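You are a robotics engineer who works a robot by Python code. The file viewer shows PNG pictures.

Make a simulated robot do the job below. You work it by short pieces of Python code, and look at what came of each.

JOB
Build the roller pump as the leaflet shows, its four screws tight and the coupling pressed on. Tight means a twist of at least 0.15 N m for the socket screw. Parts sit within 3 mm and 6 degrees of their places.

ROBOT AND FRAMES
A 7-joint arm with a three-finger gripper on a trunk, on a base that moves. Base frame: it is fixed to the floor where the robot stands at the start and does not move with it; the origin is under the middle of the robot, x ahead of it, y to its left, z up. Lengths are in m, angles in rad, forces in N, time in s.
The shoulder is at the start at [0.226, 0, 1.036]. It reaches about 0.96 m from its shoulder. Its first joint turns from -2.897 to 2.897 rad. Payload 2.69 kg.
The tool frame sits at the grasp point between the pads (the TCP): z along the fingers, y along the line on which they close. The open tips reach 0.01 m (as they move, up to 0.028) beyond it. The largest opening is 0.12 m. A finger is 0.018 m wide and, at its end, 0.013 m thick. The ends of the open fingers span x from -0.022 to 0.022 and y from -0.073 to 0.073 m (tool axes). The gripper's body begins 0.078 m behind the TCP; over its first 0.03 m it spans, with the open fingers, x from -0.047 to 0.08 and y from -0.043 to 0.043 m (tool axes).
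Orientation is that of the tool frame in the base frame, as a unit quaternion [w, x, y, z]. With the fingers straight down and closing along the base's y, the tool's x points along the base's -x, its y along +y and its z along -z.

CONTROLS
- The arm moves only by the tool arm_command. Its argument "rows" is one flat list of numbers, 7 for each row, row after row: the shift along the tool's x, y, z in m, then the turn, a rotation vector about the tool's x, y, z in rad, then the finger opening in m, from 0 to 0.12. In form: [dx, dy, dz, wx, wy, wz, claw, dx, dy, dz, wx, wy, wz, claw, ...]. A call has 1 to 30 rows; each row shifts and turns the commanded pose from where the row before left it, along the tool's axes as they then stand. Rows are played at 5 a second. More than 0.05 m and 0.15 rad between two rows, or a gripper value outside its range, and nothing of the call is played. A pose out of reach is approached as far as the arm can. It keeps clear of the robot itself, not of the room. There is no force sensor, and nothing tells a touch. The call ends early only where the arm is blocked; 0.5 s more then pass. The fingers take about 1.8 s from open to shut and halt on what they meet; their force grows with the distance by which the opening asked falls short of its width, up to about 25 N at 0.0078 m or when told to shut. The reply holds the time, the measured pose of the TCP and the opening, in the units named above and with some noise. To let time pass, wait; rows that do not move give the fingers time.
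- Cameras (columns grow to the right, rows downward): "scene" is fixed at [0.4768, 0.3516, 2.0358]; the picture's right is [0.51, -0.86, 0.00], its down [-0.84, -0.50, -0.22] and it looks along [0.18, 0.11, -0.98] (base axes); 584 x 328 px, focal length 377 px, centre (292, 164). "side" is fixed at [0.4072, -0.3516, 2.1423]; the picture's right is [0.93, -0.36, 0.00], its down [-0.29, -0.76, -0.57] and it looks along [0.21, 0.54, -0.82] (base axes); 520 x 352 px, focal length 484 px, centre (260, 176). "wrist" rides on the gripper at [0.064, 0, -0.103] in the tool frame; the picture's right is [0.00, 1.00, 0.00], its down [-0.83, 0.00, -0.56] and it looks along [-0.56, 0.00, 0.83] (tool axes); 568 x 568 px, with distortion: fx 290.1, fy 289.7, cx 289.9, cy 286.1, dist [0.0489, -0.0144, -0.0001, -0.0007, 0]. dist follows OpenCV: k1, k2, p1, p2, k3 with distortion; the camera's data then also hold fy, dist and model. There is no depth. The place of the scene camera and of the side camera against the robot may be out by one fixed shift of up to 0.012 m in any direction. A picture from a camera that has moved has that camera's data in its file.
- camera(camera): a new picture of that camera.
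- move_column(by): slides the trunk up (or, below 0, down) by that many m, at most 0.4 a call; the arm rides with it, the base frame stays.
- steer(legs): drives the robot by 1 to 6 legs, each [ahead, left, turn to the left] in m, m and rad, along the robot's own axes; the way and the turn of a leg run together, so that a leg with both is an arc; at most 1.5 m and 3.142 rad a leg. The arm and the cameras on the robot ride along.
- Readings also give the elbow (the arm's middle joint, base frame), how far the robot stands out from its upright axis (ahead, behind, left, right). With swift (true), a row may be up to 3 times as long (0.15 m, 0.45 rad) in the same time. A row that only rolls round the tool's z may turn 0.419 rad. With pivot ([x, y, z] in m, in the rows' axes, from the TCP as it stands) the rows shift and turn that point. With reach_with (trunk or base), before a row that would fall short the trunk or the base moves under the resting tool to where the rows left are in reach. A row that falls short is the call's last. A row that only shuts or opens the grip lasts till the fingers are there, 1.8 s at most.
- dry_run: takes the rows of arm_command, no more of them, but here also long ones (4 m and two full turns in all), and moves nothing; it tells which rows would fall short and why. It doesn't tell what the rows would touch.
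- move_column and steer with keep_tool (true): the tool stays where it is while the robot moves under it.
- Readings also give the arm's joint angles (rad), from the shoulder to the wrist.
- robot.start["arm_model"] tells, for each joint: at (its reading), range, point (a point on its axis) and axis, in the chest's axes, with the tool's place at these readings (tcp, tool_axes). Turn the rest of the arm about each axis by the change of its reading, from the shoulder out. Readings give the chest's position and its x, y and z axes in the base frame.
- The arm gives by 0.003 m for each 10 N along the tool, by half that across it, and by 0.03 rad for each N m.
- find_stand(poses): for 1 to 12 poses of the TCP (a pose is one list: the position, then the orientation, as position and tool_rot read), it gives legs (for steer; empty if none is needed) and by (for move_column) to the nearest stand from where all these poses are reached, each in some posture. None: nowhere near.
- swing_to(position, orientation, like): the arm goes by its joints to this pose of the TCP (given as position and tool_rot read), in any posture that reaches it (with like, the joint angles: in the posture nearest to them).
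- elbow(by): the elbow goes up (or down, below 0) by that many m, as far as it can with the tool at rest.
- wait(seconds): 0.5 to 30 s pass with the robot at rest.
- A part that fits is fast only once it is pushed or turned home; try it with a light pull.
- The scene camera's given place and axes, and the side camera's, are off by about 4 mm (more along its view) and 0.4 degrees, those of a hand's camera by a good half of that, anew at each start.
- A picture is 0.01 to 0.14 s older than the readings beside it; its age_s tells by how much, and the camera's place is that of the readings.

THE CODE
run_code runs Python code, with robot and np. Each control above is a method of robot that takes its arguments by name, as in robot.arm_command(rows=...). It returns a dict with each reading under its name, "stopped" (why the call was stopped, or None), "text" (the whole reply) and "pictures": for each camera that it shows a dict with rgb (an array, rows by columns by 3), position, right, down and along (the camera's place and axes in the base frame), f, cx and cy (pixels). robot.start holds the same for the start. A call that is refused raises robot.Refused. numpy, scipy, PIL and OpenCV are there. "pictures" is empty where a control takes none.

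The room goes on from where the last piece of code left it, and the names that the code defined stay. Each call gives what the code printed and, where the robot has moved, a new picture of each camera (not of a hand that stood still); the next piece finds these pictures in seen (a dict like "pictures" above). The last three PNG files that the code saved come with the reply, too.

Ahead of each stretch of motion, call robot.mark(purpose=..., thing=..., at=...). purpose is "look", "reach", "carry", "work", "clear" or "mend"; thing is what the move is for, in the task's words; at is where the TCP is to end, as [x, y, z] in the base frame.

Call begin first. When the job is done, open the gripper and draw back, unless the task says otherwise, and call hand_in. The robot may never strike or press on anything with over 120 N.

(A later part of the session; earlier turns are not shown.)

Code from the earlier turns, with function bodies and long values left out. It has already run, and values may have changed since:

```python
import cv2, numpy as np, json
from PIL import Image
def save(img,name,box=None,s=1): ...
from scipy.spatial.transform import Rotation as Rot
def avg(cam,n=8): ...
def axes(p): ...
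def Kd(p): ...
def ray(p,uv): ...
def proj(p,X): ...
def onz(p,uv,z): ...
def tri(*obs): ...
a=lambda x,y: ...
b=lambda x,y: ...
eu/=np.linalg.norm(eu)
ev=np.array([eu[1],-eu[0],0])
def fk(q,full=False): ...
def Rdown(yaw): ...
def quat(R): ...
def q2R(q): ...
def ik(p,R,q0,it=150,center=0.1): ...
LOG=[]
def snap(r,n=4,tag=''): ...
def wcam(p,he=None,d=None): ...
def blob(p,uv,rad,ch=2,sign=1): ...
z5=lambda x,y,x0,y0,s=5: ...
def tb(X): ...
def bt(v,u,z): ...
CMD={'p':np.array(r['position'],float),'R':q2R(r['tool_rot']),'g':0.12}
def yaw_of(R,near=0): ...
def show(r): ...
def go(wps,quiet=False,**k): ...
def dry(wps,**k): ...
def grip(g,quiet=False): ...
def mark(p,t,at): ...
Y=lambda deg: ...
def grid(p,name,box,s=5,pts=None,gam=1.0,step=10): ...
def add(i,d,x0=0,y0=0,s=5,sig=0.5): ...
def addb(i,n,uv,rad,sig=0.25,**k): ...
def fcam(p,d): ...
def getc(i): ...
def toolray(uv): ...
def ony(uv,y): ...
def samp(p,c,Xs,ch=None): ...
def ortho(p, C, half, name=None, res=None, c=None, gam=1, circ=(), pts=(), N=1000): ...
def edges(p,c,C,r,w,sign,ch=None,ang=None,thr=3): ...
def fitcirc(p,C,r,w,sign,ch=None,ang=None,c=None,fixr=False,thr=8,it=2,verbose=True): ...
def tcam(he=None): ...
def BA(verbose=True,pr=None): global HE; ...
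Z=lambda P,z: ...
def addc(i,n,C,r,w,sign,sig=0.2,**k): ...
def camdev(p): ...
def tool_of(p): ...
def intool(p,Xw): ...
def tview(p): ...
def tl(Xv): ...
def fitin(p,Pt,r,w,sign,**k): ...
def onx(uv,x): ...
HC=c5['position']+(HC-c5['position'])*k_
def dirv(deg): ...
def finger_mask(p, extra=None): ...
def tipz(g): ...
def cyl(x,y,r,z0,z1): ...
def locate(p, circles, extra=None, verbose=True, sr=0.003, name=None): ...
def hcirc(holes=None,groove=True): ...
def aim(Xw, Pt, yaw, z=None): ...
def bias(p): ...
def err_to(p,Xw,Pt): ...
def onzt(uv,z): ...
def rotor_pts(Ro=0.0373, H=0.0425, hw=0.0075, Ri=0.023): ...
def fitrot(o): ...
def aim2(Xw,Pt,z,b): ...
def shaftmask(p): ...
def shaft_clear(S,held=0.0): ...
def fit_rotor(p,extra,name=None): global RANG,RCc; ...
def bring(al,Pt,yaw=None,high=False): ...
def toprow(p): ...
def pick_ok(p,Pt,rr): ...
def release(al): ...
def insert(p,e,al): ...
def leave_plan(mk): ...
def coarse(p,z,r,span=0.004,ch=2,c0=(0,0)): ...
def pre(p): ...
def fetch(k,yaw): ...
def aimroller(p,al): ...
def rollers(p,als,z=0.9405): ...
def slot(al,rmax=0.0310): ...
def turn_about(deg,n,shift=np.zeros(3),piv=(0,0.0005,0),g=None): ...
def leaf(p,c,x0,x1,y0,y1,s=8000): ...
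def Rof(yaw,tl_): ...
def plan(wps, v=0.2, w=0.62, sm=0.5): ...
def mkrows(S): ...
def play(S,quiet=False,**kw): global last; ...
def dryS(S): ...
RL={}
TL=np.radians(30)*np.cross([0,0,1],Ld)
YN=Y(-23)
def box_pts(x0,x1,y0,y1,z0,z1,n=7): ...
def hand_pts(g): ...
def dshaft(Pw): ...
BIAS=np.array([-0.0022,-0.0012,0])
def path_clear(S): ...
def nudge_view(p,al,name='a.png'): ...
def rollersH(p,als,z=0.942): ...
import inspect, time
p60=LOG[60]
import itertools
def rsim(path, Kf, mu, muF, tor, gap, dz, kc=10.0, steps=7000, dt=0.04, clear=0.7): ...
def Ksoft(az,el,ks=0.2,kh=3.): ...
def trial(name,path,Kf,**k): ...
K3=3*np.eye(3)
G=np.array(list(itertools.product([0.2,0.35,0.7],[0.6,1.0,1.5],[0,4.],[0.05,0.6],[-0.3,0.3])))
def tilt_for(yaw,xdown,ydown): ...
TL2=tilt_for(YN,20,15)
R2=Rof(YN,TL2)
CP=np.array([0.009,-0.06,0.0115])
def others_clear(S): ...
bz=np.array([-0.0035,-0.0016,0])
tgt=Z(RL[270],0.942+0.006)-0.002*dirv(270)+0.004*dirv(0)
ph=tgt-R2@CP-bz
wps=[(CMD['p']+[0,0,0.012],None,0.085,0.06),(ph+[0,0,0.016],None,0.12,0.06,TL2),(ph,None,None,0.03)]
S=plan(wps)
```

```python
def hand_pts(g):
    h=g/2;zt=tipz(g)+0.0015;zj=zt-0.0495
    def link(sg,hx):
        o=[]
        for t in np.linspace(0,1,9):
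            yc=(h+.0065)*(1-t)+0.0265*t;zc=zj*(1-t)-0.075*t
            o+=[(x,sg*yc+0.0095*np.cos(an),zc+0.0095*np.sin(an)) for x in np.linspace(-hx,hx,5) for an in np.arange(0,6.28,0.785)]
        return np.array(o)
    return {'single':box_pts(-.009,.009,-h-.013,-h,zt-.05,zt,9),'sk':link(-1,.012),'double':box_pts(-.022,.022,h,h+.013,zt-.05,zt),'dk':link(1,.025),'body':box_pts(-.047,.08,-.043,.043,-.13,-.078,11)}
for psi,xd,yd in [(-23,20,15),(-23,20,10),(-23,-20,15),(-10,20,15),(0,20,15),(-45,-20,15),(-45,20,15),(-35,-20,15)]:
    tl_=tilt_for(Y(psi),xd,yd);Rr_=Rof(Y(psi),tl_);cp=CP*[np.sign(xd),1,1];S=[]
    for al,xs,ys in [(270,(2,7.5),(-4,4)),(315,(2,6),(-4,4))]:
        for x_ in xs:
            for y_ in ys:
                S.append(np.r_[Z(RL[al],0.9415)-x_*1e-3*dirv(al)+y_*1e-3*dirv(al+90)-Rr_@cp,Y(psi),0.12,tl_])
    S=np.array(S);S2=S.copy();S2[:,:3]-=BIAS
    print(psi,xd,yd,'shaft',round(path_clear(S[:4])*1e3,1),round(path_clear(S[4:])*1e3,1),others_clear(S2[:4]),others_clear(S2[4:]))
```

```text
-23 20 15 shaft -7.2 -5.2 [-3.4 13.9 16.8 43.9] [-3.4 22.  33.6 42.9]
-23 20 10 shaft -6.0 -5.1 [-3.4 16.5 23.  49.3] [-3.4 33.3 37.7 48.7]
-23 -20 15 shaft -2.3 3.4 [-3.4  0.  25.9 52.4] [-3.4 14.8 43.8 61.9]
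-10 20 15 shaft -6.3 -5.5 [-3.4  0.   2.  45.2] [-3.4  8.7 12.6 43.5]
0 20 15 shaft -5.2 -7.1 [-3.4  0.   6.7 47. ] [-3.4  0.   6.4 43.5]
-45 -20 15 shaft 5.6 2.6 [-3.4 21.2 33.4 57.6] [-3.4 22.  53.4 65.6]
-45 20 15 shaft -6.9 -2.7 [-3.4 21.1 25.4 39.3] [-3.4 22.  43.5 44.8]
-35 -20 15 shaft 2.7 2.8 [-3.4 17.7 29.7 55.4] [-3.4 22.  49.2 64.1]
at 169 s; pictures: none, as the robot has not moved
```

```python
GP=0.09
for psi,xd,yd in [(-157,-20,22),(-157,20,22),(-140,-20,22),(-120,-20,22),(-90,-20,22)]:
    tl_=tilt_for(Y(psi),xd,yd);Rr_=Rof(Y(psi),tl_);cp=np.array([0.009*np.sign(xd),-GP/2,tipz(GP)+0.0015]);S=[]
    for al,xs,ys in [(270,(2,7.5),(-4,4)),(315,(2,6),(-4,4))]:
        for x_ in xs:
            for y_ in ys:
                S.append(np.r_[Z(RL[al],0.9415)-x_*1e-3*dirv(al)+y_*1e-3*dirv(al+90)-Rr_@cp,Y(psi),GP,tl_])
    S=np.array(S);S2=S.copy();S2[:,:3]-=BIAS
    print(psi,xd,yd,'shaft',round(path_clear(S[:4])*1e3,1),round(path_clear(S[4:])*1e3,1),others_clear(S2[:4]),others_clear(S2[4:]),tb(S[0,:3]))
YP=Y(-157);TLP=tilt_for(YP,-20,22);RP=Rof(YP,TLP);CP=np.array([-0.009,-GP/2,tipz(GP)+0.0015])
tgt=Z(RL[270],0.942+0.007)-0.002*dirv(270)+0.004*dirv(0)
ph=tgt-RP@CP-BIAS
up_=CMD['p']-CMD['R'][:,2]*0.03+[0,0,0.02]
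wps=[(up_,None,GP,0.12),(Z(0.5*(up_+ph),1.05),Y(-85),None,0.15,0.3*(TL+TLP)),(ph+[0,0,0.035]+0.005*dirv(270),Y(-150),None,0.15,TLP*0.9),(ph,YP,None,0.05,TLP)]
S=plan(wps);print(tb(ph),[round(path_clear(S[i:i+1]+np.r_[BIAS,0,0,0,0])*1e3) for i in range(len(S))],others_clear(S));dryS(S)
```

```text
-157 -20 22 shaft 4.8 8.0 [-2.8 12.7 27.3 69.6] [-2.8 18.5 30.7 62. ] [0.4227 0.2773 0.948 ]
-157 20 22 shaft 7.8 4.7 [-2.8 10.5 34.3 68.1] [-2.8 11.5 41.6 76.1] [0.4162 0.2746 0.948 ]
-140 -20 22 shaft 0.9 7.7 [-2.8 18.5 34.6 68.5] [-2.8 18.5 50.2 67.3] [0.435  0.2861 0.948 ]
-120 -20 22 shaft 0.8 6.5 [-2.8 18.5 43.1 71.5] [-2.8 18.5 54.2 74.8] [0.4455 0.3004 0.948 ]
-90 -20 22 shaft 2.4 0.5 [-2.8 11.7 30.  71.9] [-2.8 18.5 48.8 77.5] [0.4505 0.3264 0.948 ]
Traceback (most recent call last):
  File "code81", line 15, in <module>
    wps=[(up_,None,GP,0.12),(Z(0.5*(up_+ph),1.05),Y(-85),None,0.15,0.3*(TL+TLP)),(ph+[0,0,0.035]+0.005*dirv(270),Y(-150),None,0.15,TLP*0.9),(ph,YP,None,0.05,TLP)]
                                                                        ~~^~~~
ValueError: operands could not be broadcast together with shapes (3,) (2,)
at 169 s; pictures: none, as the robot has not moved
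```

```python
YP=Y(-163);TLP=tilt_for(YP,-20,22);RP=Rof(YP,TLP);CP=np.array([-0.009,-GP/2,tipz(GP)+0.0015])
tgt=Z(RL[270],0.942+0.007)-0.002*dirv(270)+0.004*dirv(0)
ph=tgt-RP@CP-BIAS
up_=CMD['p']-CMD['R'][:,2]*0.015+[0,0,0.03]
wps=[(up_,Y(-30),GP,0.12),(Z(0.5*(up_+ph),1.05),Y(-85),None,0.15,0.3*(np.array(TL[:2])+TLP)),(ph+[0,0,0.04]+0.012*dirv(270),Y(-155),None,0.15,TLP*0.9),(ph,YP,None,0.05,TLP)]
S=plan(wps);print(tb(ph),[round(path_clear(S[i:i+1]+np.r_[BIAS,0,0,0,0])*1e3) for i in range(len(S))],others_clear(S));dryS(S)
```

```text
[0.4282 0.2758 0.9555] [14, 18, 23, 28, 30, 32, 33, 35, 36, 37, 38, 36, 33, 30, 27, 25, 23, 20, 18, 18, 21, 22, 20, 18, 15, 14, 13] [ 4.7 16.3 35.3 79.4]
27 every row is in reach
at 169 s; pictures: scene, wrist, side
```

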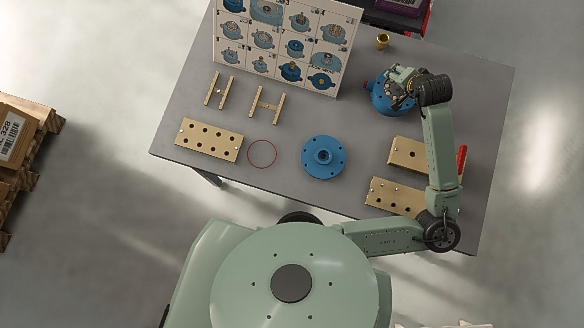

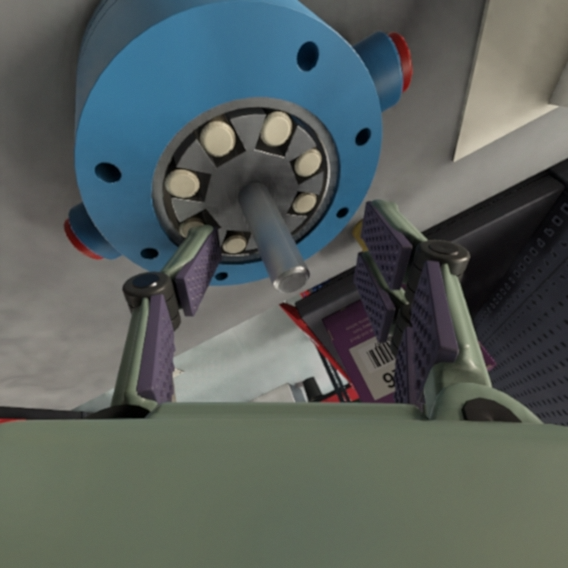

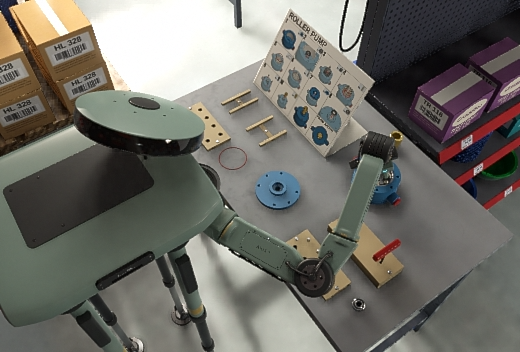

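```python
mark('mend','roller',ph)
r=play(S)
p=snap(r,8,'pad hover')
locate(p,hcirc(),shaftmask(p))
print('bias',np.round(bias(p)*1e3,2),r['elbow'] if 'elbow' in r else [k for k in r])
CN=CP
cn=nudge_view(p,270,'a.png')
ortho(p,Z(HC,0.942),0.05,'b.png',gam=0.6,circ=[(RL[k],0.0068) for k in RL],pts=[cn])
```

```text
t 175.0 stop None tb [0.4251 0.2744 0.9541] err mm [-2.7 -2.1 -1.4] rot [ 0.0011  0.0001 -0.0012] yaw -163.0 grip 0.0894 q [1.225, 1.609, -1.286, 1.276, -1.154, 1.58, -0.171] trunk 0.0
locate d mm/mrad [-0.25 -0.62 -0.1   0.42  0.86  0.05] n 399 in 333 mad 0.08 dr [-0.21 -0.19 -0.06 -0.17 -0.05 -0.11  0.08 -0.32]
bias [-2.91 -2.68 -1.47] [0.7222, 0.0539, 1.0581]
corner rel roller: r -0.75 t 3.03 z 5.62
at 175 s; pictures: scene, wrist, side, a.png, b.png
```

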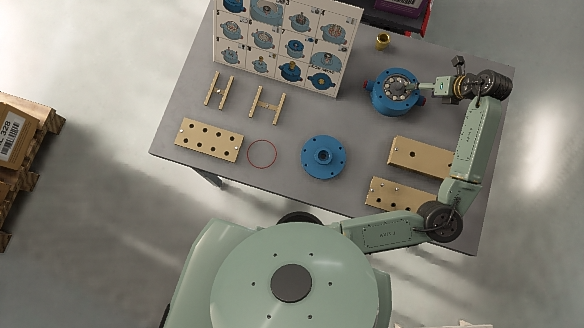

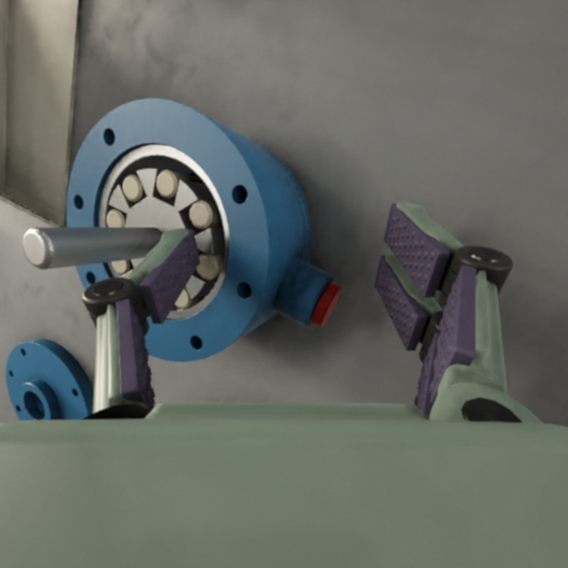

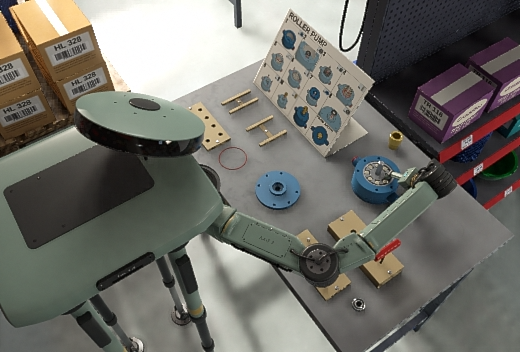

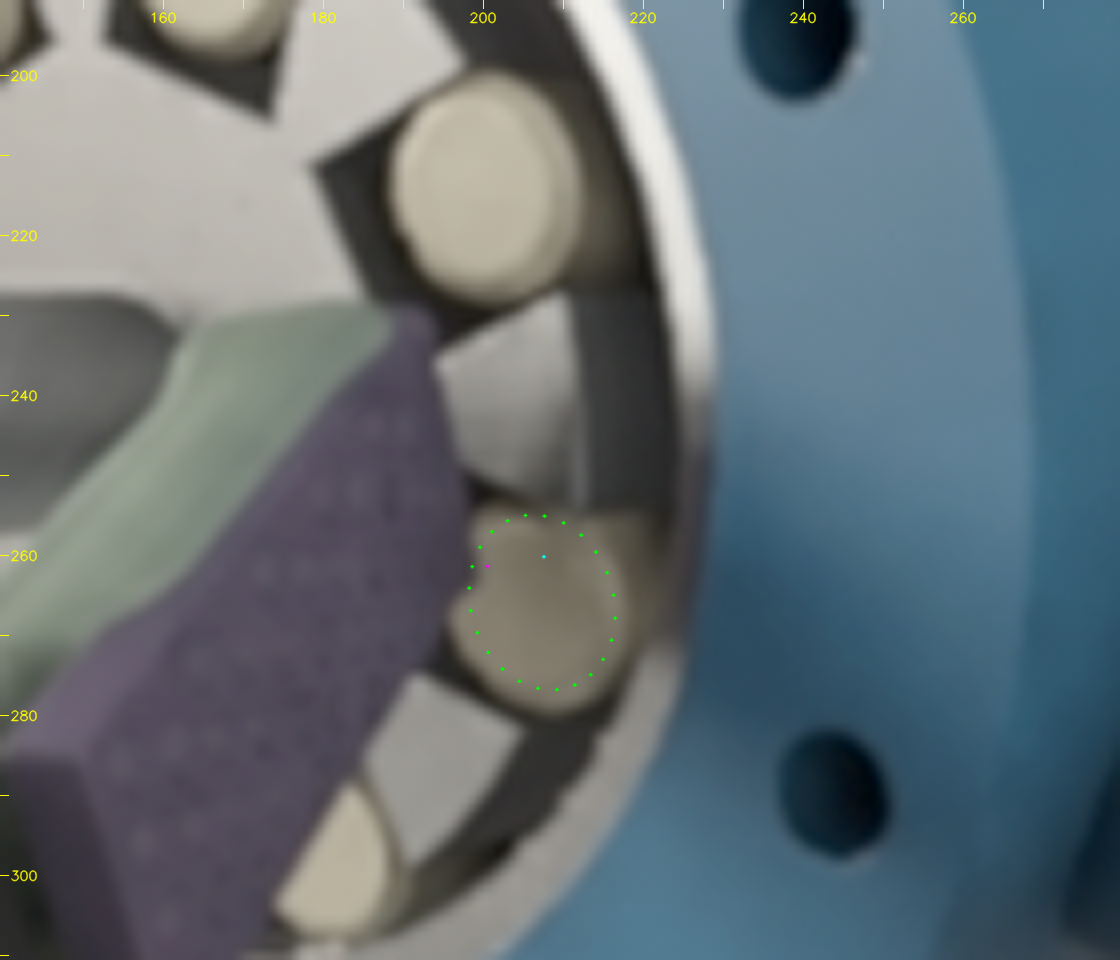

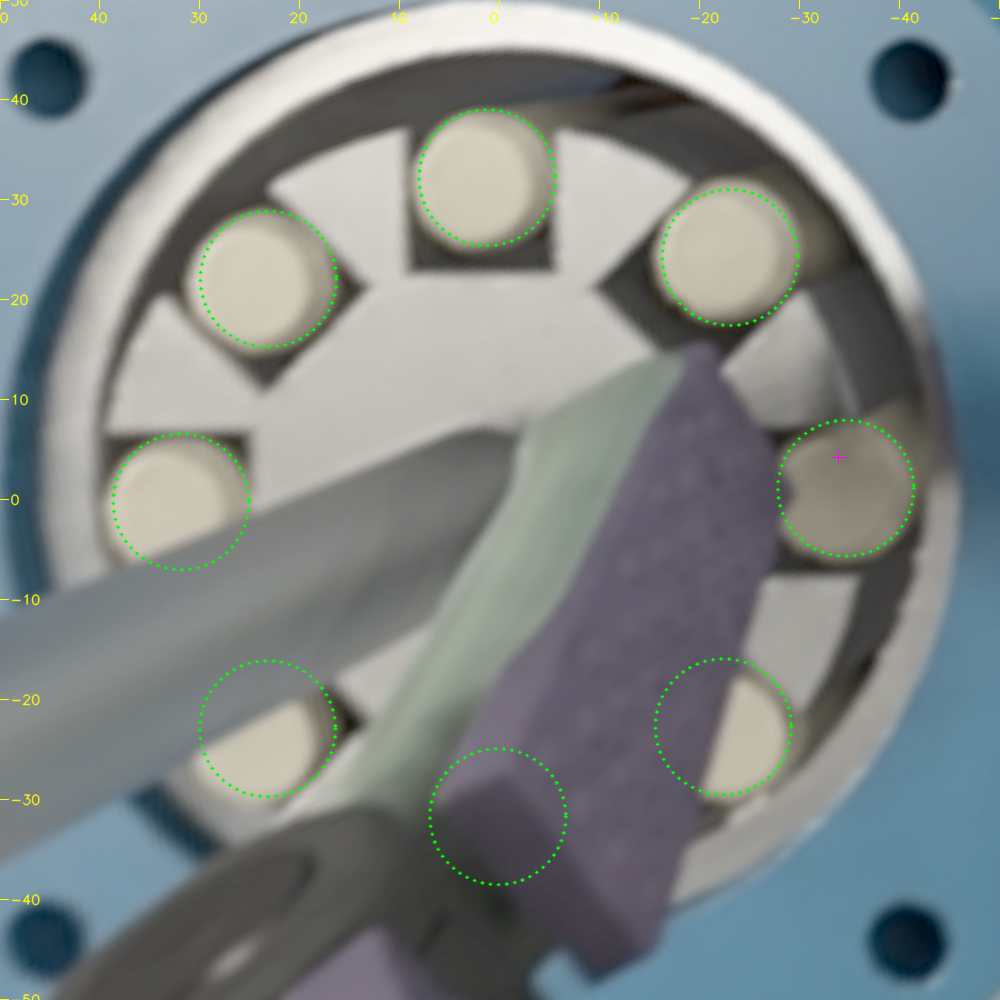

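```python
def ortri(obs,z=0.942):
    A=np.zeros((3,3));B_=np.zeros(3)
    for pp_,v_,u_ in obs:
        o=wcam(pp_)['position'];d=Z(HC,z)+v_*1e-3*ev+u_*1e-3*eu-o;d/=np.linalg.norm(d);M=np.eye(3)-np.outer(d,d);A+=M;B_+=M@o
    return np.linalg.solve(A,B_)
p67=LOG[67]
for i in (60,62,66,67): print(i,tb(wcam(LOG[i])['position']))
print('rotor',tb(ortri([(p67,22.8,9.0),(p60,23.1,8.0)])),tb(ortri([(p67,21.3,-9.6),(p60,21.4,-10.7),(LOG[66],22.6,-11.6)])),tb(ortri([(p67,11.0,23.6),(p60,11.5,22.6),(LOG[66],13.0,22.3)])))
ims=[ortho(LOG[i],Z(RL[al],0.942),0.01,None,gam=0.8,N=400,pts=[RL[al]]) for al in (45,315,270) for i in (60,62,67)]
Image.fromarray(np.vstack([np.hstack(ims[3*k:3*k+3]) for k in range(3)])).save('a.png')
```

```text
60 [0.4491 0.3116 1.1452]
62 [0.3119 0.3603 1.0601]
66 [0.3038 0.3645 1.0602]
67 [0.4595 0.2377 1.0669]
rotor [0.4255 0.3632 0.9433] [0.4239 0.3444 0.9433] [0.414  0.3776 0.9434]
at 175 s; pictures: a.png
```

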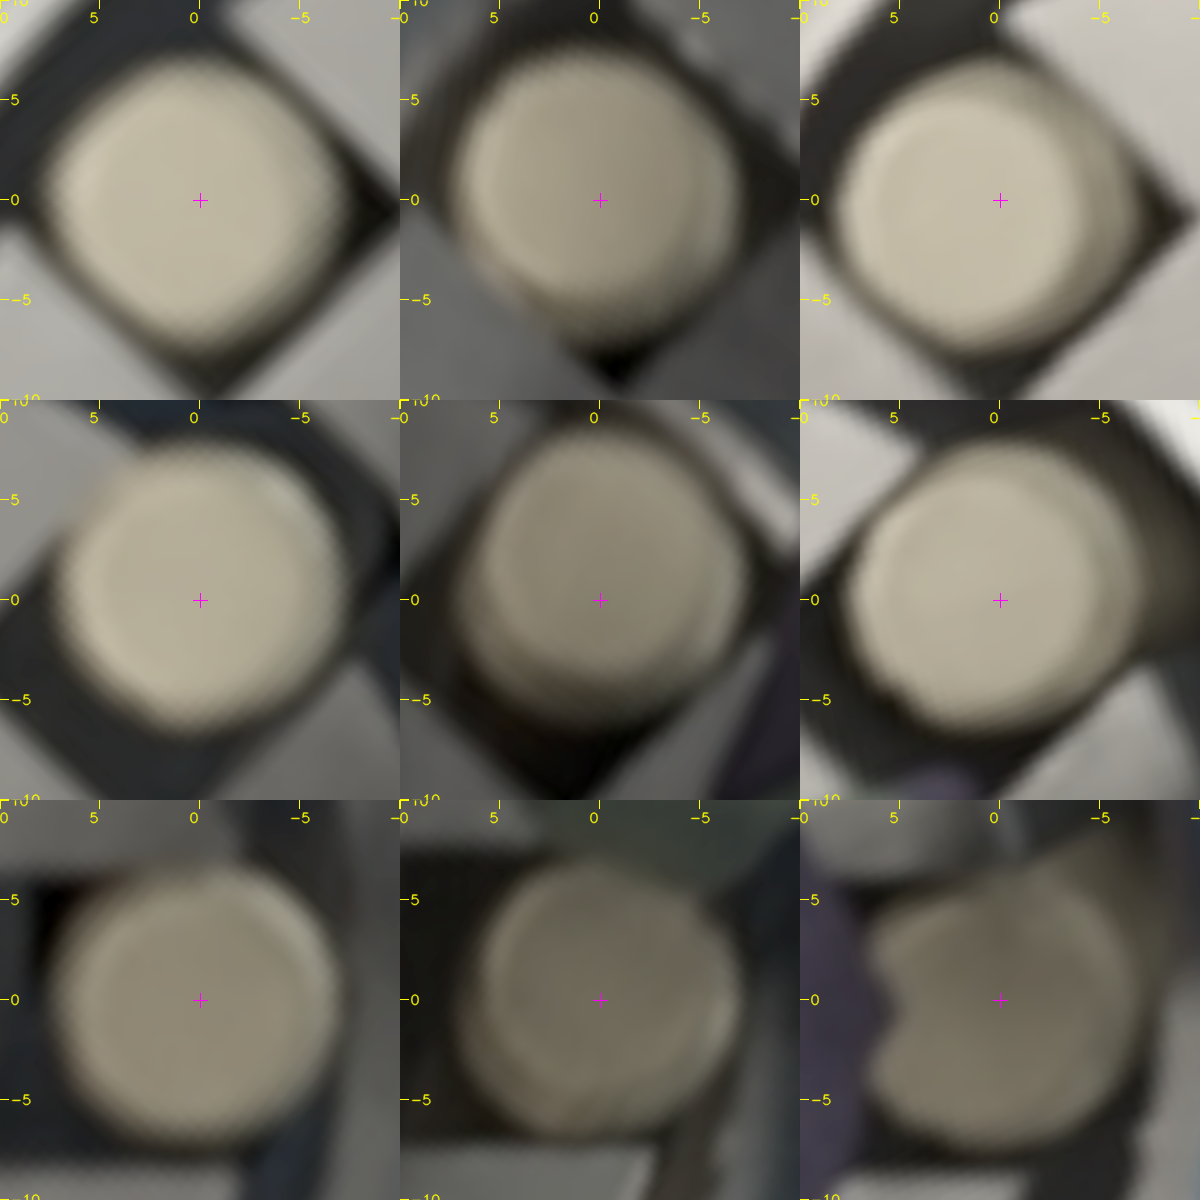

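```python
ZR=0.9432
R0s={270:Z(HC,ZR)+0.0005*ev-0.03445*eu,315:Z(HC,ZR)+0.0245*ev-0.0230*eu}
def cpos(al,x,y,z,b_): return R0s[al]-x*1e-3*dirv(al)+y*1e-3*dirv(al+90)+[0,0,z*1e-3]-RP@CP-b_
def cview(p,al,name='a.png'):
    locate(p,hcirc(),shaftmask(p));t_,R_=tool_of(p);cn=t_+R_@CP;d=cn-R0s[al]
    print('corner x(in),y,z',np.round([-d@dirv(al)*1e3,d@dirv(al+90)*1e3,d[2]*1e3],2),'bias',np.round((cn-RP@CP-CMD['p'])*1e3,2))
    ortho(p,Z(HC,ZR)+0.03*dirv(290),0.03,name,gam=0.7,circ=[(R0s[k],0.0058) for k in R0s],pts=[cn])
    return cn-RP@CP-CMD['p']
bP=cview(p,270,'b.png')
mark('mend','roller',cpos(270,4.3,-3.8,-0.7,bP))
r=go([(cpos(270,2.2,4.0,0.6,bP),None,None,0.015),(cpos(270,2.3,3.0,-0.7,bP),None,None,0.006),(cpos(270,4.3,-3.8,-0.7,bP),None,None,0.009)],sm=0.2)
p=snap(r,8,'pad leg1');cview(p,270)
```

```text
locate d mm/mrad [-0.25 -0.62 -0.1   0.41  0.83  0.05] n 398 in 332 mad 0.08 dr [-0.21 -0.2  -0.06 -0.17 -0.05 -0.11  0.08 -0.32]
corner x(in),y,z [0.58 3.7  4.42] bias [-2.87 -2.64 -1.38]
t 176.8 stop None tb [0.4189 0.2794 0.9504] err mm [-1.7 -0.5  0.1] rot [ 0.0018 -0.0013 -0.0035] yaw -163.0 grip 0.0894 q [1.248, 1.6, -1.288, 1.321, -1.157, 1.567, -0.152] trunk 0.0
locate d mm/mrad [-0.72 -1.71 -0.77  0.21  1.15  1.64] n 418 in 363 mad 0.064 dr [-0.16 -0.2   0.01 -0.12 -0.01 -0.06  0.09 -0.33]
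corner x(in),y,z [ 4.66 -3.18  0.04] bias [-2.35 -2.15 -0.63]
at 177 s; pictures: scene, wrist, side, b.png, a.png
```

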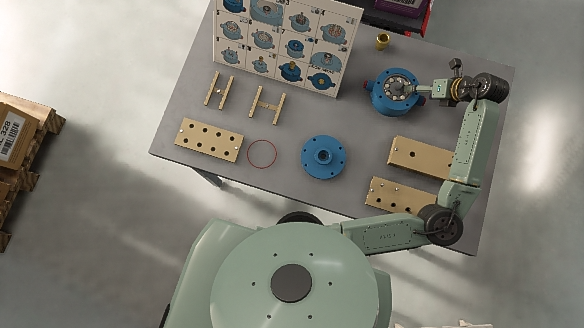

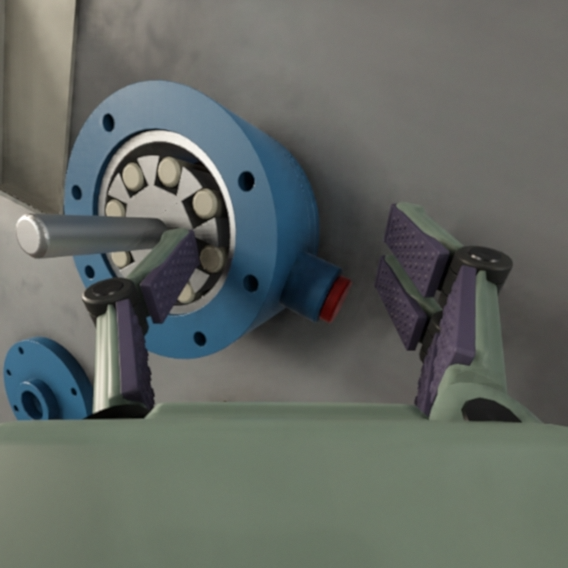

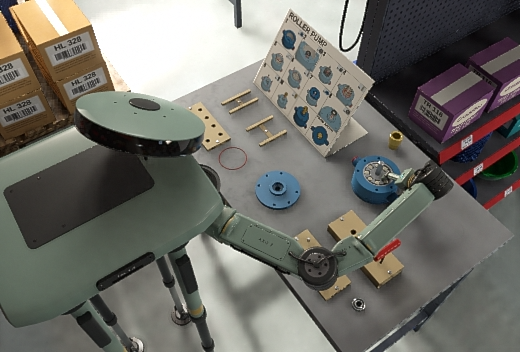

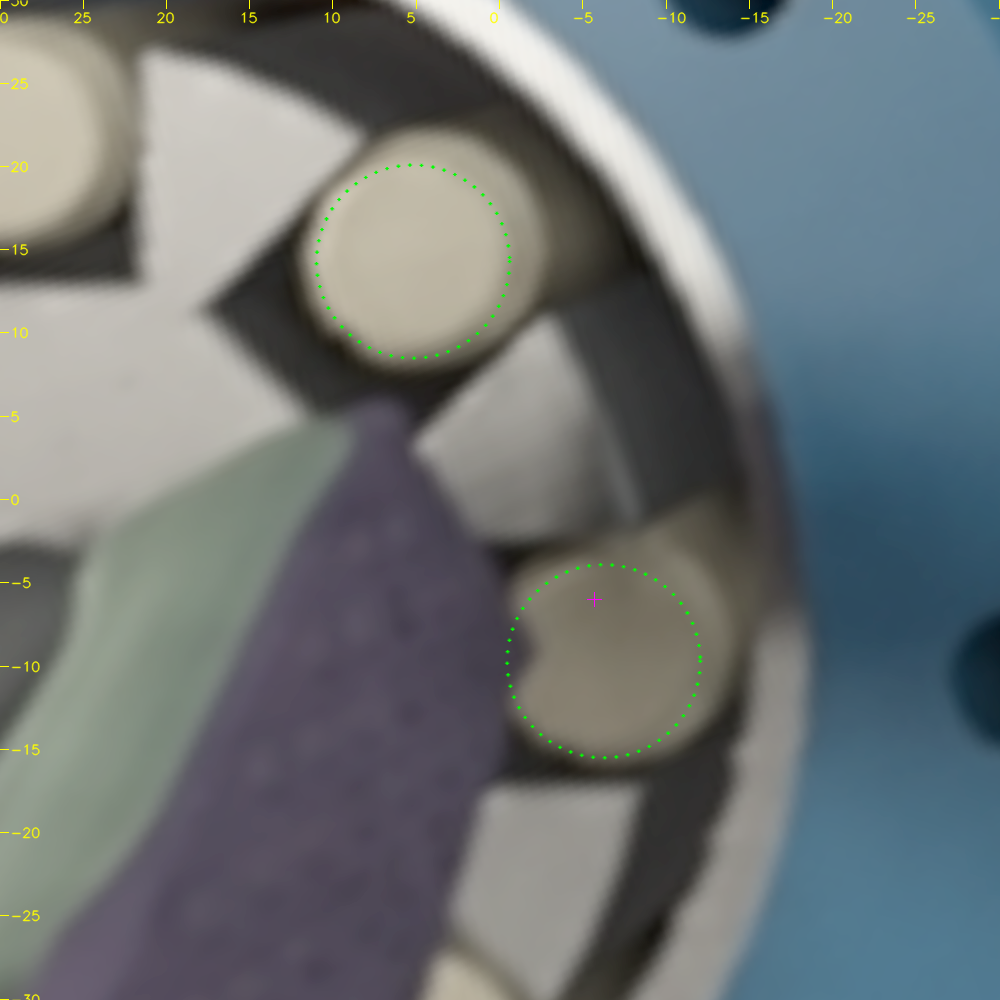

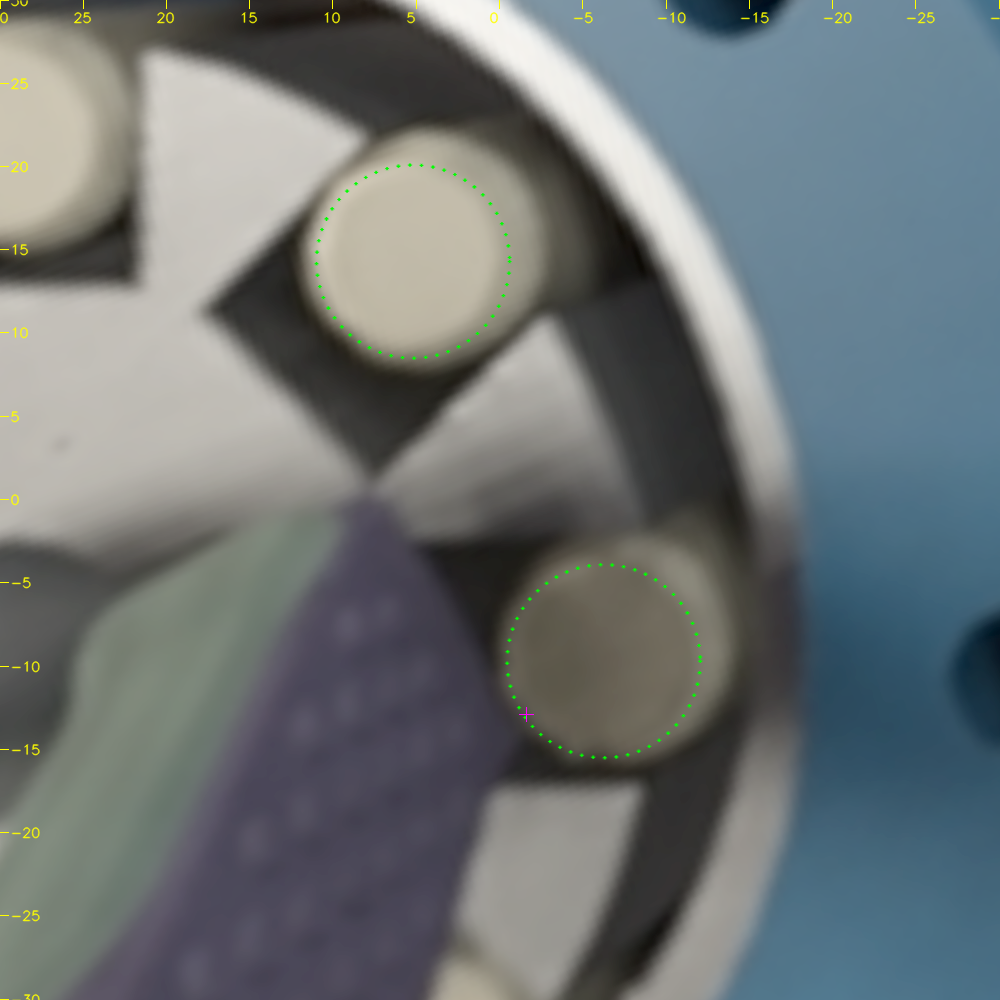

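```python
bP=np.array([-2.35,-2.15,-0.7])*1e-3
mark('mend','roller',cpos(270,4.5,4.5,-1.7,bP))
r=go([(cpos(270,2.0,-3.3,0.0,bP),None,None,0.01),(cpos(270,2.0,-2.3,-1.7,bP),None,None,0.006),(cpos(270,4.5,4.7,-1.7,bP),None,None,0.009)],sm=0.2)
p=snap(r,8,'pad leg2');cview(p,270)
```

```text
t 178.8 stop None tb [0.4264 0.2783 0.9487] err mm [-1.9 -1.5  0. ] rot [0.0045 0.0023 0.0021] yaw -163.0 grip 0.0901 q [1.227, 1.6, -1.29, 1.286, -1.157, 1.573, -0.168] trunk 0.0
locate d mm/mrad [-1.76 -1.53  0.16  0.28 -0.06 -0.96] n 393 in 347 mad 0.077 dr [-0.18 -0.   -0.01 -0.14 -0.02 -0.05  0.08 -0.31]
corner x(in),y,z [ 3.94  3.13 -0.54] bias [-3.75 -3.05  0.46]
at 179 s; pictures: scene, wrist, side, a.png
```

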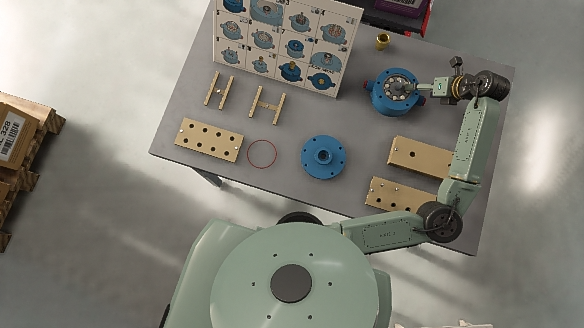

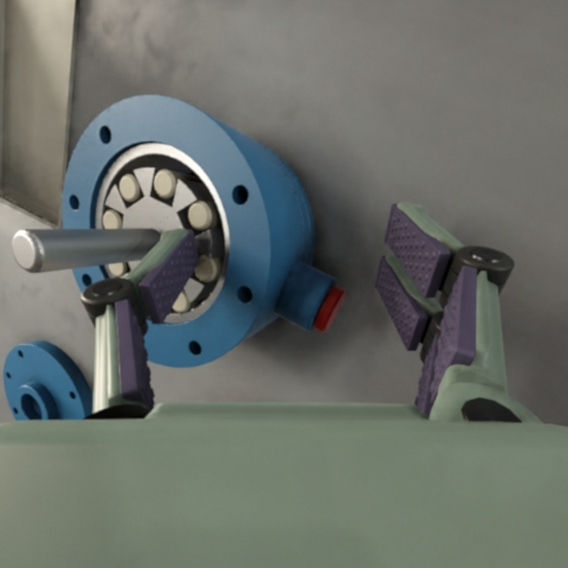

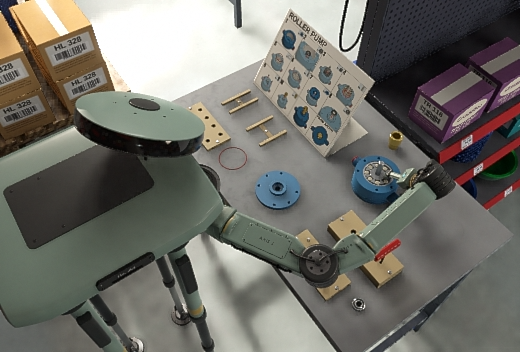

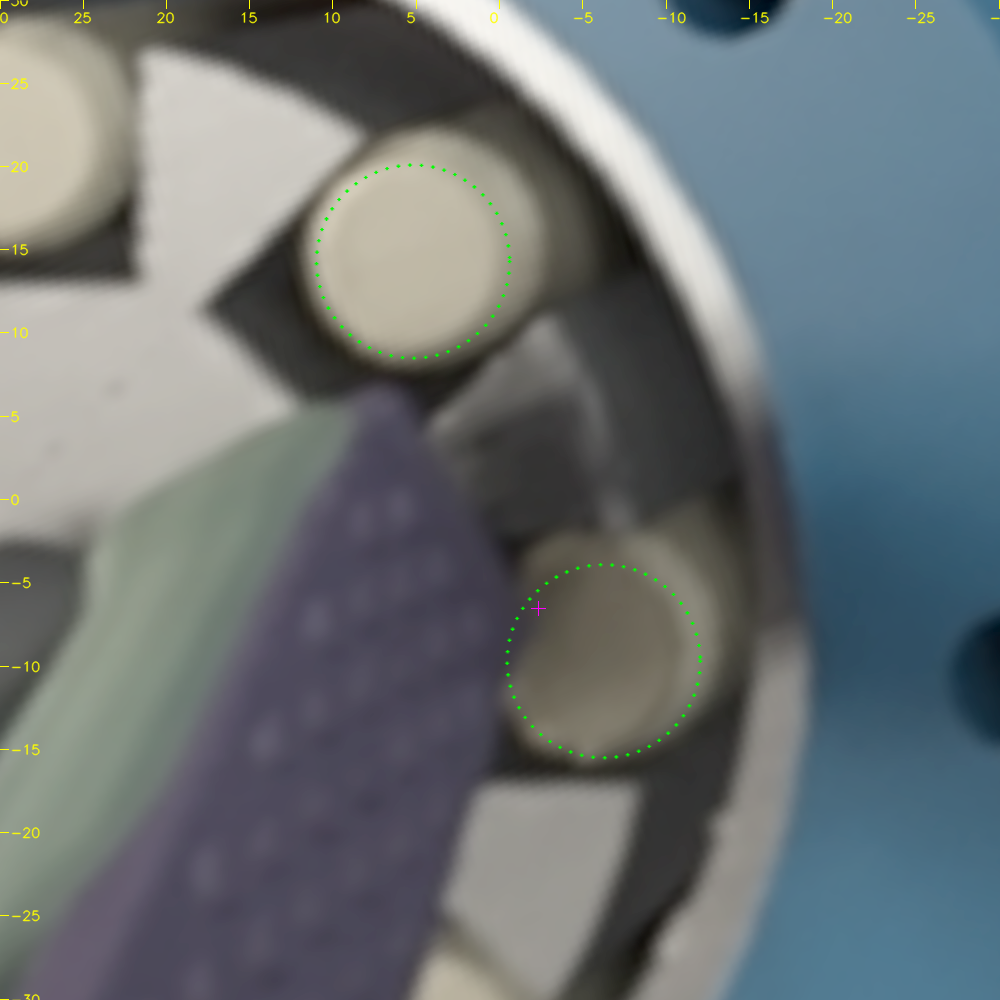

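```python
mark('mend','roller',cpos(270,6.3,-4,-1.7,bP))
r=go([(cpos(270,4.6,2.0,-1.7,bP),None,None,0.009),(cpos(270,6.3,-4.0,-1.7,bP),None,None,0.009)],sm=0.2)
p=snap(r,8,'pad leg3');cview(p,270)
```

```text
t 180.3 stop None tb [0.4183 0.2801 0.9469] err mm [-1.3 -1.4 -1.8] rot [ 0.0027  0.0029 -0.0023] yaw -163.0 grip 0.0896 q [1.251, 1.595, -1.29, 1.332, -1.157, 1.564, -0.147] trunk 0.0
locate d mm/mrad [-1.4  -0.6   0.5   0.51 -0.66  0.3 ] n 424 in 354 mad 0.081 dr [-0.19 -0.26 -0.03 -0.11 -0.04 -0.05  0.02 -0.36]
corner x(in),y,z [ 6.57 -4.27 -2.06] bias [-2.67 -1.95 -1.06]
at 180 s; pictures: scene, wrist, side, a.png
```

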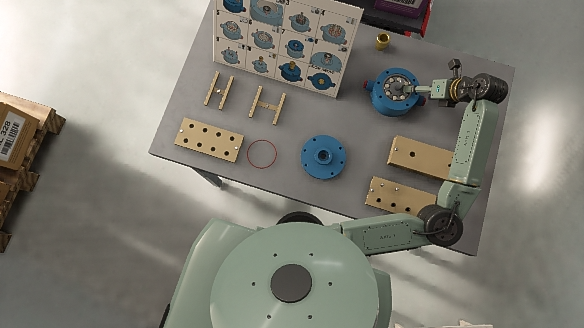

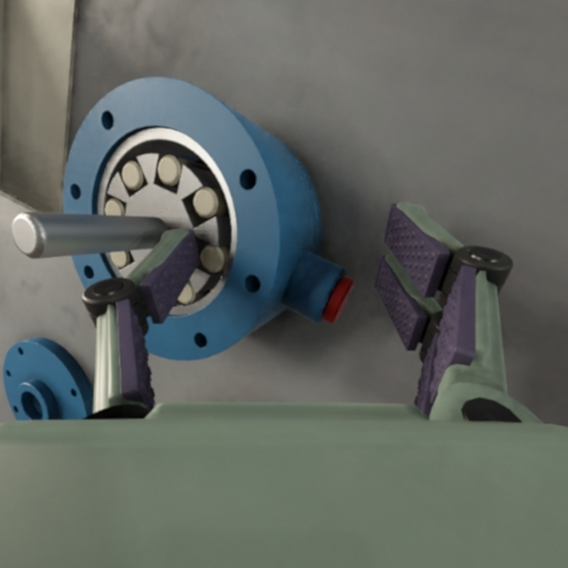

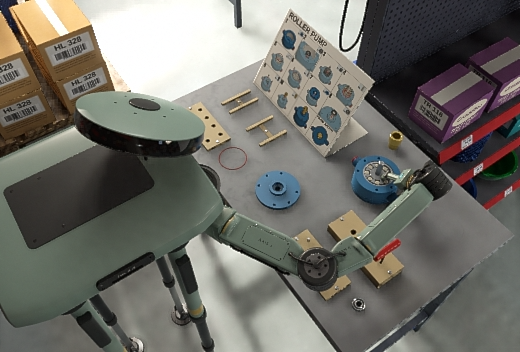

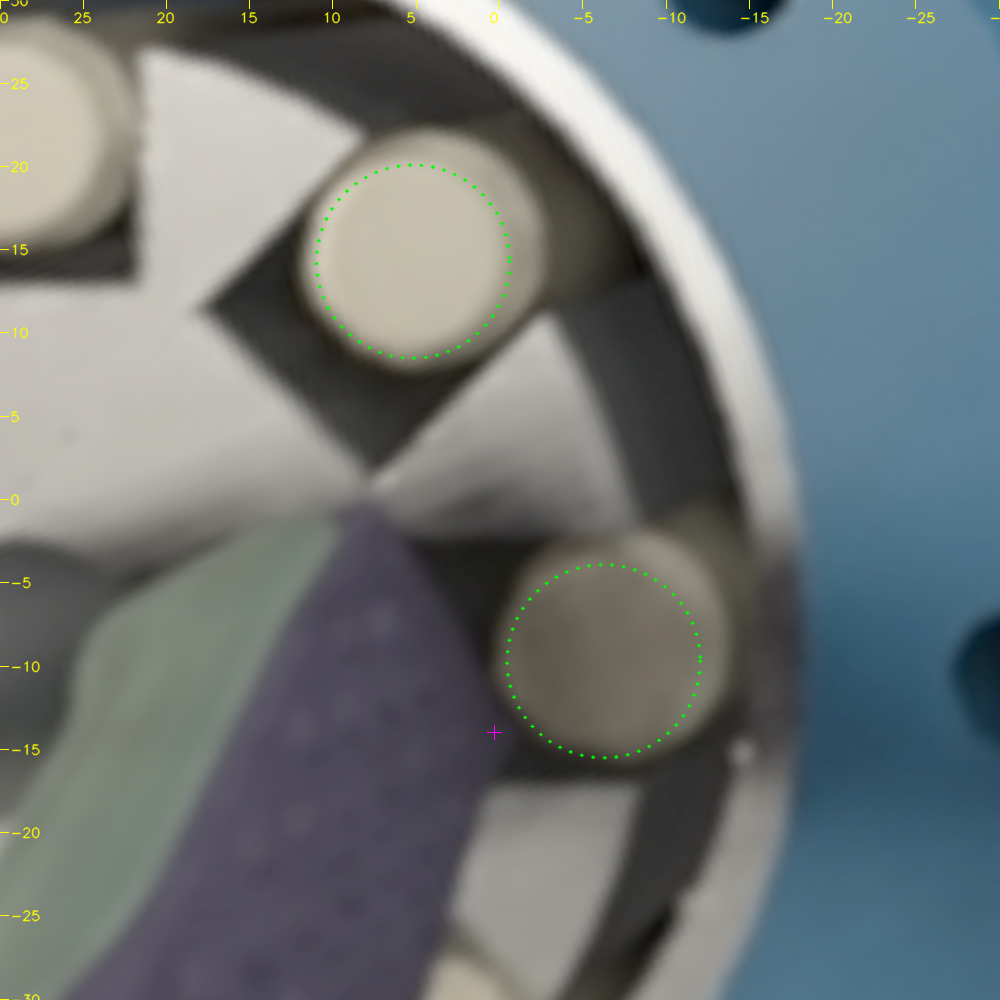

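```python
print([(i,LOG[i]['tag']) for i in range(66,len(LOG))])
ims=[ortho(LOG[i],R0s[270]+0.003*eu,0.014,None,gam=0.6,N=600,circ=[(R0s[270],0.0055),(R0s[270],0.007)],pts=[tool_of(LOG[i])[0]+tool_of(LOG[i])[1]@CP]) for i in (67,68,69,70)]
ims=[np.clip((im.astype(float)-60)*1.9,0,255).astype(np.uint8) for im in ims]
Image.fromarray(np.vstack([np.hstack(ims[:2]),np.hstack(ims[2:])])).save('a.png')
```

```text
[(66, 'resume'), (67, 'pad hover'), (68, 'pad leg1'), (69, 'pad leg2'), (70, 'pad leg3')]
at 180 s; pictures: a.png
```

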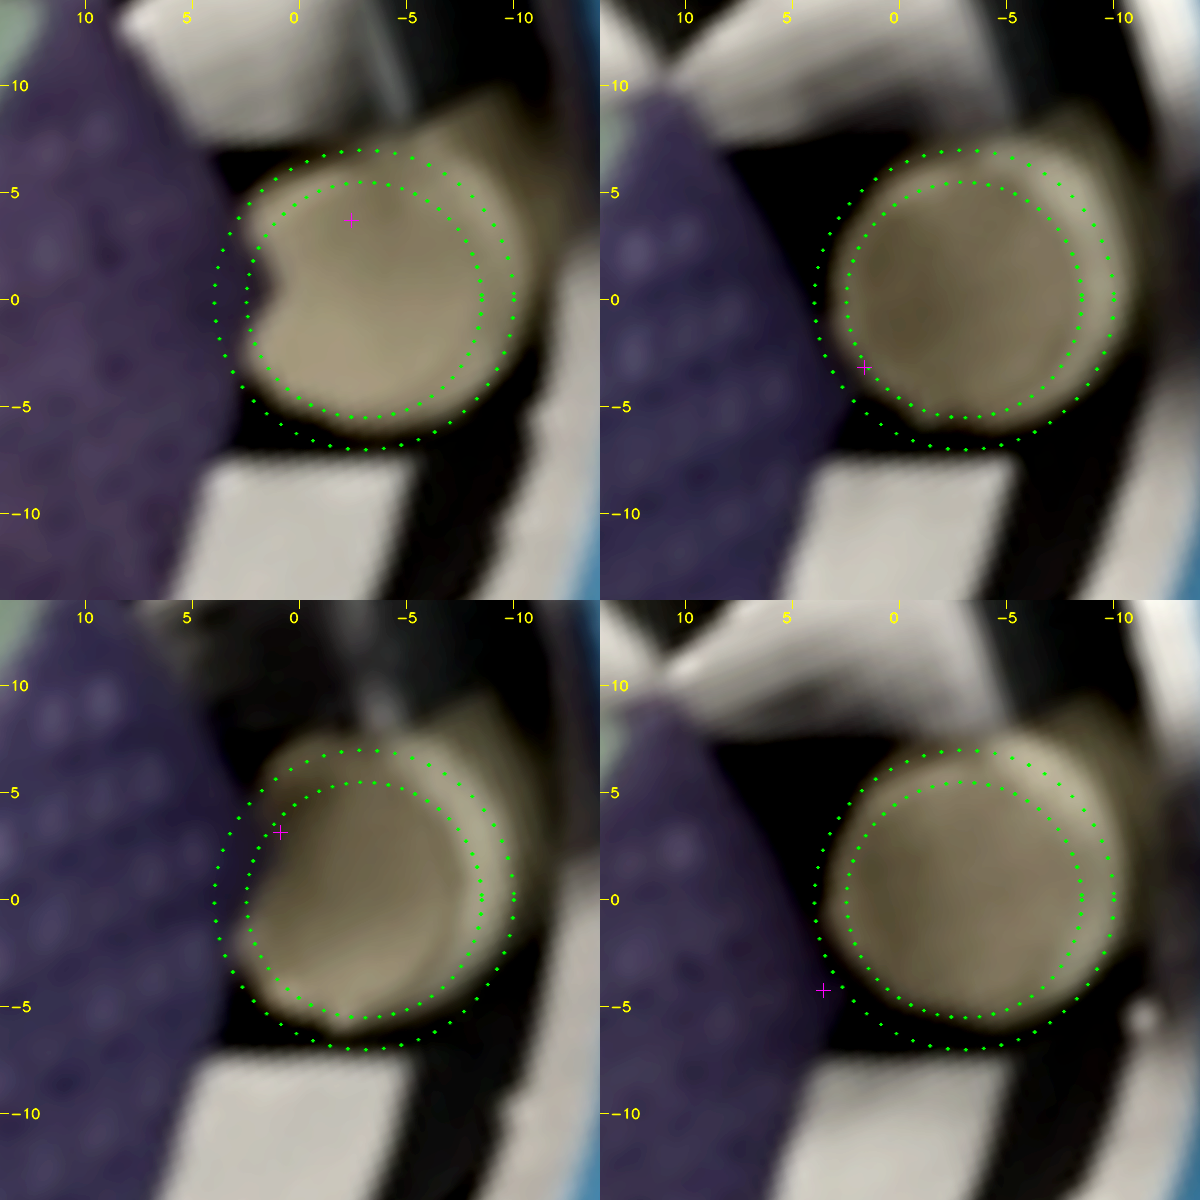

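```python
src=inspect.getsource(rsim).replace('def rsim','def rsim2').replace("path=np.array(path,float);","path=np.array(path,float);sp=np.radians(path[:,3]);path=path[:,:3];").replace("SF[:,3]-=w[:,2]*tor*dt*kc","SF[:,3]-=(w[:,2]*dt+(np.interp(t+1/steps,sl,sp)-np.interp(t,sl,sp)))*tor*kc/np.maximum(1,tor/4)**2*1.0").replace("m=np.linalg.norm(SF,axis=1)","m=np.linalg.norm(SF,axis=1)")
exec(src)
G=np.array(list(itertools.product([0.2,0.35,0.6,1.0],[0.8,1.5],[0,4.,15.],[0.05,0.6],[-0.5,0.5])))
def trial2(name,path,Kf=K3,**k):
    x,Nm=rsim2(path,Kf,*G.T.copy(),**k)
    print(name,'mean',x.mean().round(2),'frac>1.8',(x>1.8).mean().round(2),'N',np.median(Nm).round(1),'|',{n:[float(x[G[:,j]==val].mean().round(1)) for val in np.unique(G[:,j])] for j,n in enumerate(['mu','muF','tor','gap','dz'])})
trial2('as done',[(3.5,-4,.6,0),(3.5,-3,-.8,0),(5.2,2,-.8,0),(5.2,2,3,0)])
trial2('nospin 45deg',[(0,-3,.6,0),(0,-3,-1.5,0),(0,-.5,-1.5,0),(4,3.5,-1.5,0),(4,3.5,3,0)])
trial2('spin35 x0',[(0,-2,.6,0),(0,-2,-1.5,0),(0,.5,-1.5,0),(4,2,-1.5,35),(4,2,3,35)])
trial2('spin35 x0 drag',[(0,-3,.6,0),(0,-3,-1.5,0),(0,-.5,-1.5,0),(4,3.5,-1.5,35),(4,3.5,3,35)])
trial2('spin35 x2 drag',[(2,-3,.6,0),(2,-3,-1.5,0),(2,-.5,-1.5,0),(6,3.5,-1.5,35),(6,3.5,3,35)])
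trial2('spin50 x1 drag',[(1,-3,.6,0),(1,-3,-1.5,0),(1,-.5,-1.5,0),(5,3.5,-1.5,50),(5,3.5,3,50)])
```

```text
as done mean 1.13 frac>1.8 0.03 N 1.8 | {'mu': [1.3, 1.3, 1.1, 0.8], 'muF': [1.0, 1.3], 'tor': [1.1, 1.1, 1.1], 'gap': [1.2, 1.0], 'dz': [1.0, 1.3]}
nospin 45deg mean 1.27 frac>1.8 0.33 N 3.4 | {'mu': [1.9, 1.5, 1.1, 0.6], 'muF': [0.7, 1.8], 'tor': [1.7, 1.0, 1.1], 'gap': [1.3, 1.2], 'dz': [1.2, 1.3]}
spin35 x0 mean 0.7 frac>1.8 0.19 N 3.4 | {'mu': [1.2, 0.7, 0.6, 0.3], 'muF': [0.6, 0.9], 'tor': [1.9, 0.1, 0.1], 'gap': [0.7, 0.7], 'dz': [0.7, 0.8]}
spin35 x0 drag mean 0.74 frac>1.8 0.17 N 3.4 | {'mu': [1.1, 0.8, 0.7, 0.4], 'muF': [0.5, 1.0], 'tor': [1.7, 0.2, 0.3], 'gap': [0.8, 0.7], 'dz': [0.7, 0.8]}
spin35 x2 drag mean 1.0 frac>1.8 0.18 N 3.4 | {'mu': [1.5, 1.0, 0.9, 0.6], 'muF': [0.7, 1.3], 'tor': [2.0, 0.5, 0.5], 'gap': [1.1, 0.9], 'dz': [1.0, 1.0]}
spin50 x1 drag mean 0.8 frac>1.8 0.18 N 3.4 | {'mu': [1.1, 0.8, 0.7, 0.5], 'muF': [0.6, 1.0], 'tor': [1.9, 0.2, 0.3], 'gap': [0.9, 0.7], 'dz': [0.8, 0.8]}
at 180 s; pictures: none, as the robot has not moved
```

```python
exec(src.replace("w[:,2]*dt+(np.interp","w[:,2]*dt-(np.interp"))
trial2('spin35 x0',[(0,-2,.6,0),(0,-2,-1.5,0),(0,.5,-1.5,0),(4,2,-1.5,35),(4,2,3,35)])
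trial2('spin35 x0 drag',[(0,-3,.6,0),(0,-3,-1.5,0),(0,-.5,-1.5,0),(4,3.5,-1.5,35),(4,3.5,3,35)])
trial2('spin35 x2 drag',[(2,-3,.6,0),(2,-3,-1.5,0),(2,-.5,-1.5,0),(6,3.5,-1.5,35),(6,3.5,3,35)])
trial2('spin35 x2 drag less',[(2,-3,.6,0),(2,-3,-1.5,0),(2,-.5,-1.5,0),(5,3.5,-1.5,35),(5,3.5,3,35)])
trial2('spin50 x1 drag',[(1,-3,.6,0),(1,-3,-1.5,0),(1,-.5,-1.5,0),(5,3.5,-1.5,50),(5,3.5,3,50)])
trial2('spin35 x1 far',[(1,-4,.6,0),(1,-4,-1.5,0),(1,-1.5,-1.5,0),(5,2,-1.5,35),(5,2,3,35)])
for psi in (-180,-170,-160,-150,-140,-130):
    tl_=tilt_for(Y(psi),-20,22);Rr_=Rof(Y(psi),tl_);S=[]
    for al in (270,315):
        for x_,y_ in ((1,3),(5,-3)): S.append(np.r_[R0s[al]-x_*1e-3*dirv(al)+y_*1e-3*dirv(al+90)-Rr_@CP,Y(psi),GP,tl_])
    S=np.array(S);S2=S.copy();S2[:,:3]-=BIAS
    print(psi,'shaft',[round(path_clear(S[i:i+1])*1e3,1) for i in range(4)],others_clear(S2[:2]),others_clear(S2[2:]))
```

```text
spin35 x0 mean 2.17 frac>1.8 0.65 N 3.4 | {'mu': [3.1, 2.5, 1.9, 1.1], 'muF': [1.9, 2.5], 'tor': [1.9, 2.3, 2.4], 'gap': [2.2, 2.1], 'dz': [2.0, 2.3]}
spin35 x0 drag mean 1.91 frac>1.8 0.58 N 3.4 | {'mu': [2.9, 2.2, 1.7, 0.8], 'muF': [1.6, 2.3], 'tor': [1.7, 2.0, 2.0], 'gap': [2.0, 1.9], 'dz': [1.8, 2.0]}
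spin35 x2 drag mean 2.02 frac>1.8 0.57 N 3.4 | {'mu': [3.1, 2.2, 1.7, 1.1], 'muF': [1.7, 2.4], 'tor': [2.0, 2.0, 2.0], 'gap': [2.1, 2.0], 'dz': [1.9, 2.2]}
spin35 x2 drag less mean 1.82 frac>1.8 0.51 N 3.4 | {'mu': [2.7, 2.0, 1.6, 1.0], 'muF': [1.5, 2.1], 'tor': [1.7, 1.9, 1.9], 'gap': [1.9, 1.7], 'dz': [1.7, 1.9]}
spin50 x1 drag mean 2.19 frac>1.8 0.6 N 3.4 | {'mu': [3.3, 2.5, 1.8, 1.1], 'muF': [1.9, 2.5], 'tor': [1.9, 2.3, 2.4], 'gap': [2.3, 2.1], 'dz': [2.0, 2.3]}
spin35 x1 far mean 1.99 frac>1.8 0.59 N 3.4 | {'mu': [2.8, 2.2, 1.8, 1.2], 'muF': [1.7, 2.3], 'tor': [1.9, 2.0, 2.1], 'gap': [2.1, 1.9], 'dz': [1.9, 2.1]}
-180 shaft [np.float64(13.6), np.float64(9.6), np.float64(16.0), np.float64(11.7)] [-1.1 11.9 30.7 76.6] [-1.1  5.4 18.6 66.3]
-170 shaft [np.float64(13.7), np.float64(9.1), np.float64(15.9), np.float64(10.7)] [-1.1 11.2 30.  76.7] [-1.1 12.4 23.4 65. ]
-160 shaft [np.float64(13.2), np.float64(7.7), np.float64(14.9), np.float64(9.5)] [-1.1 12.8 30.1 74. ] [-1.1 20.2 29.7 64.9]
-150 shaft [np.float64(11.7), np.float64(5.5), np.float64(13.7), np.float64(8.7)] [-1.1 19.3 31.  72.3] [-1.1 20.2 39.9 67. ]
-140 shaft [np.float64(9.3), np.float64(3.3), np.float64(13.0), np.float64(8.6)] [-1.1 20.2 36.6 71.2] [-1.1 20.2 52.2 69.7]
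-130 shaft [np.float64(7.3), np.float64(2.3), np.float64(12.8), np.float64(8.6)] [-1.1 20.2 46.  71.7] [-1.1 20.2 55.9 73.9]
at 180 s; pictures: none, as the robot has not moved
```

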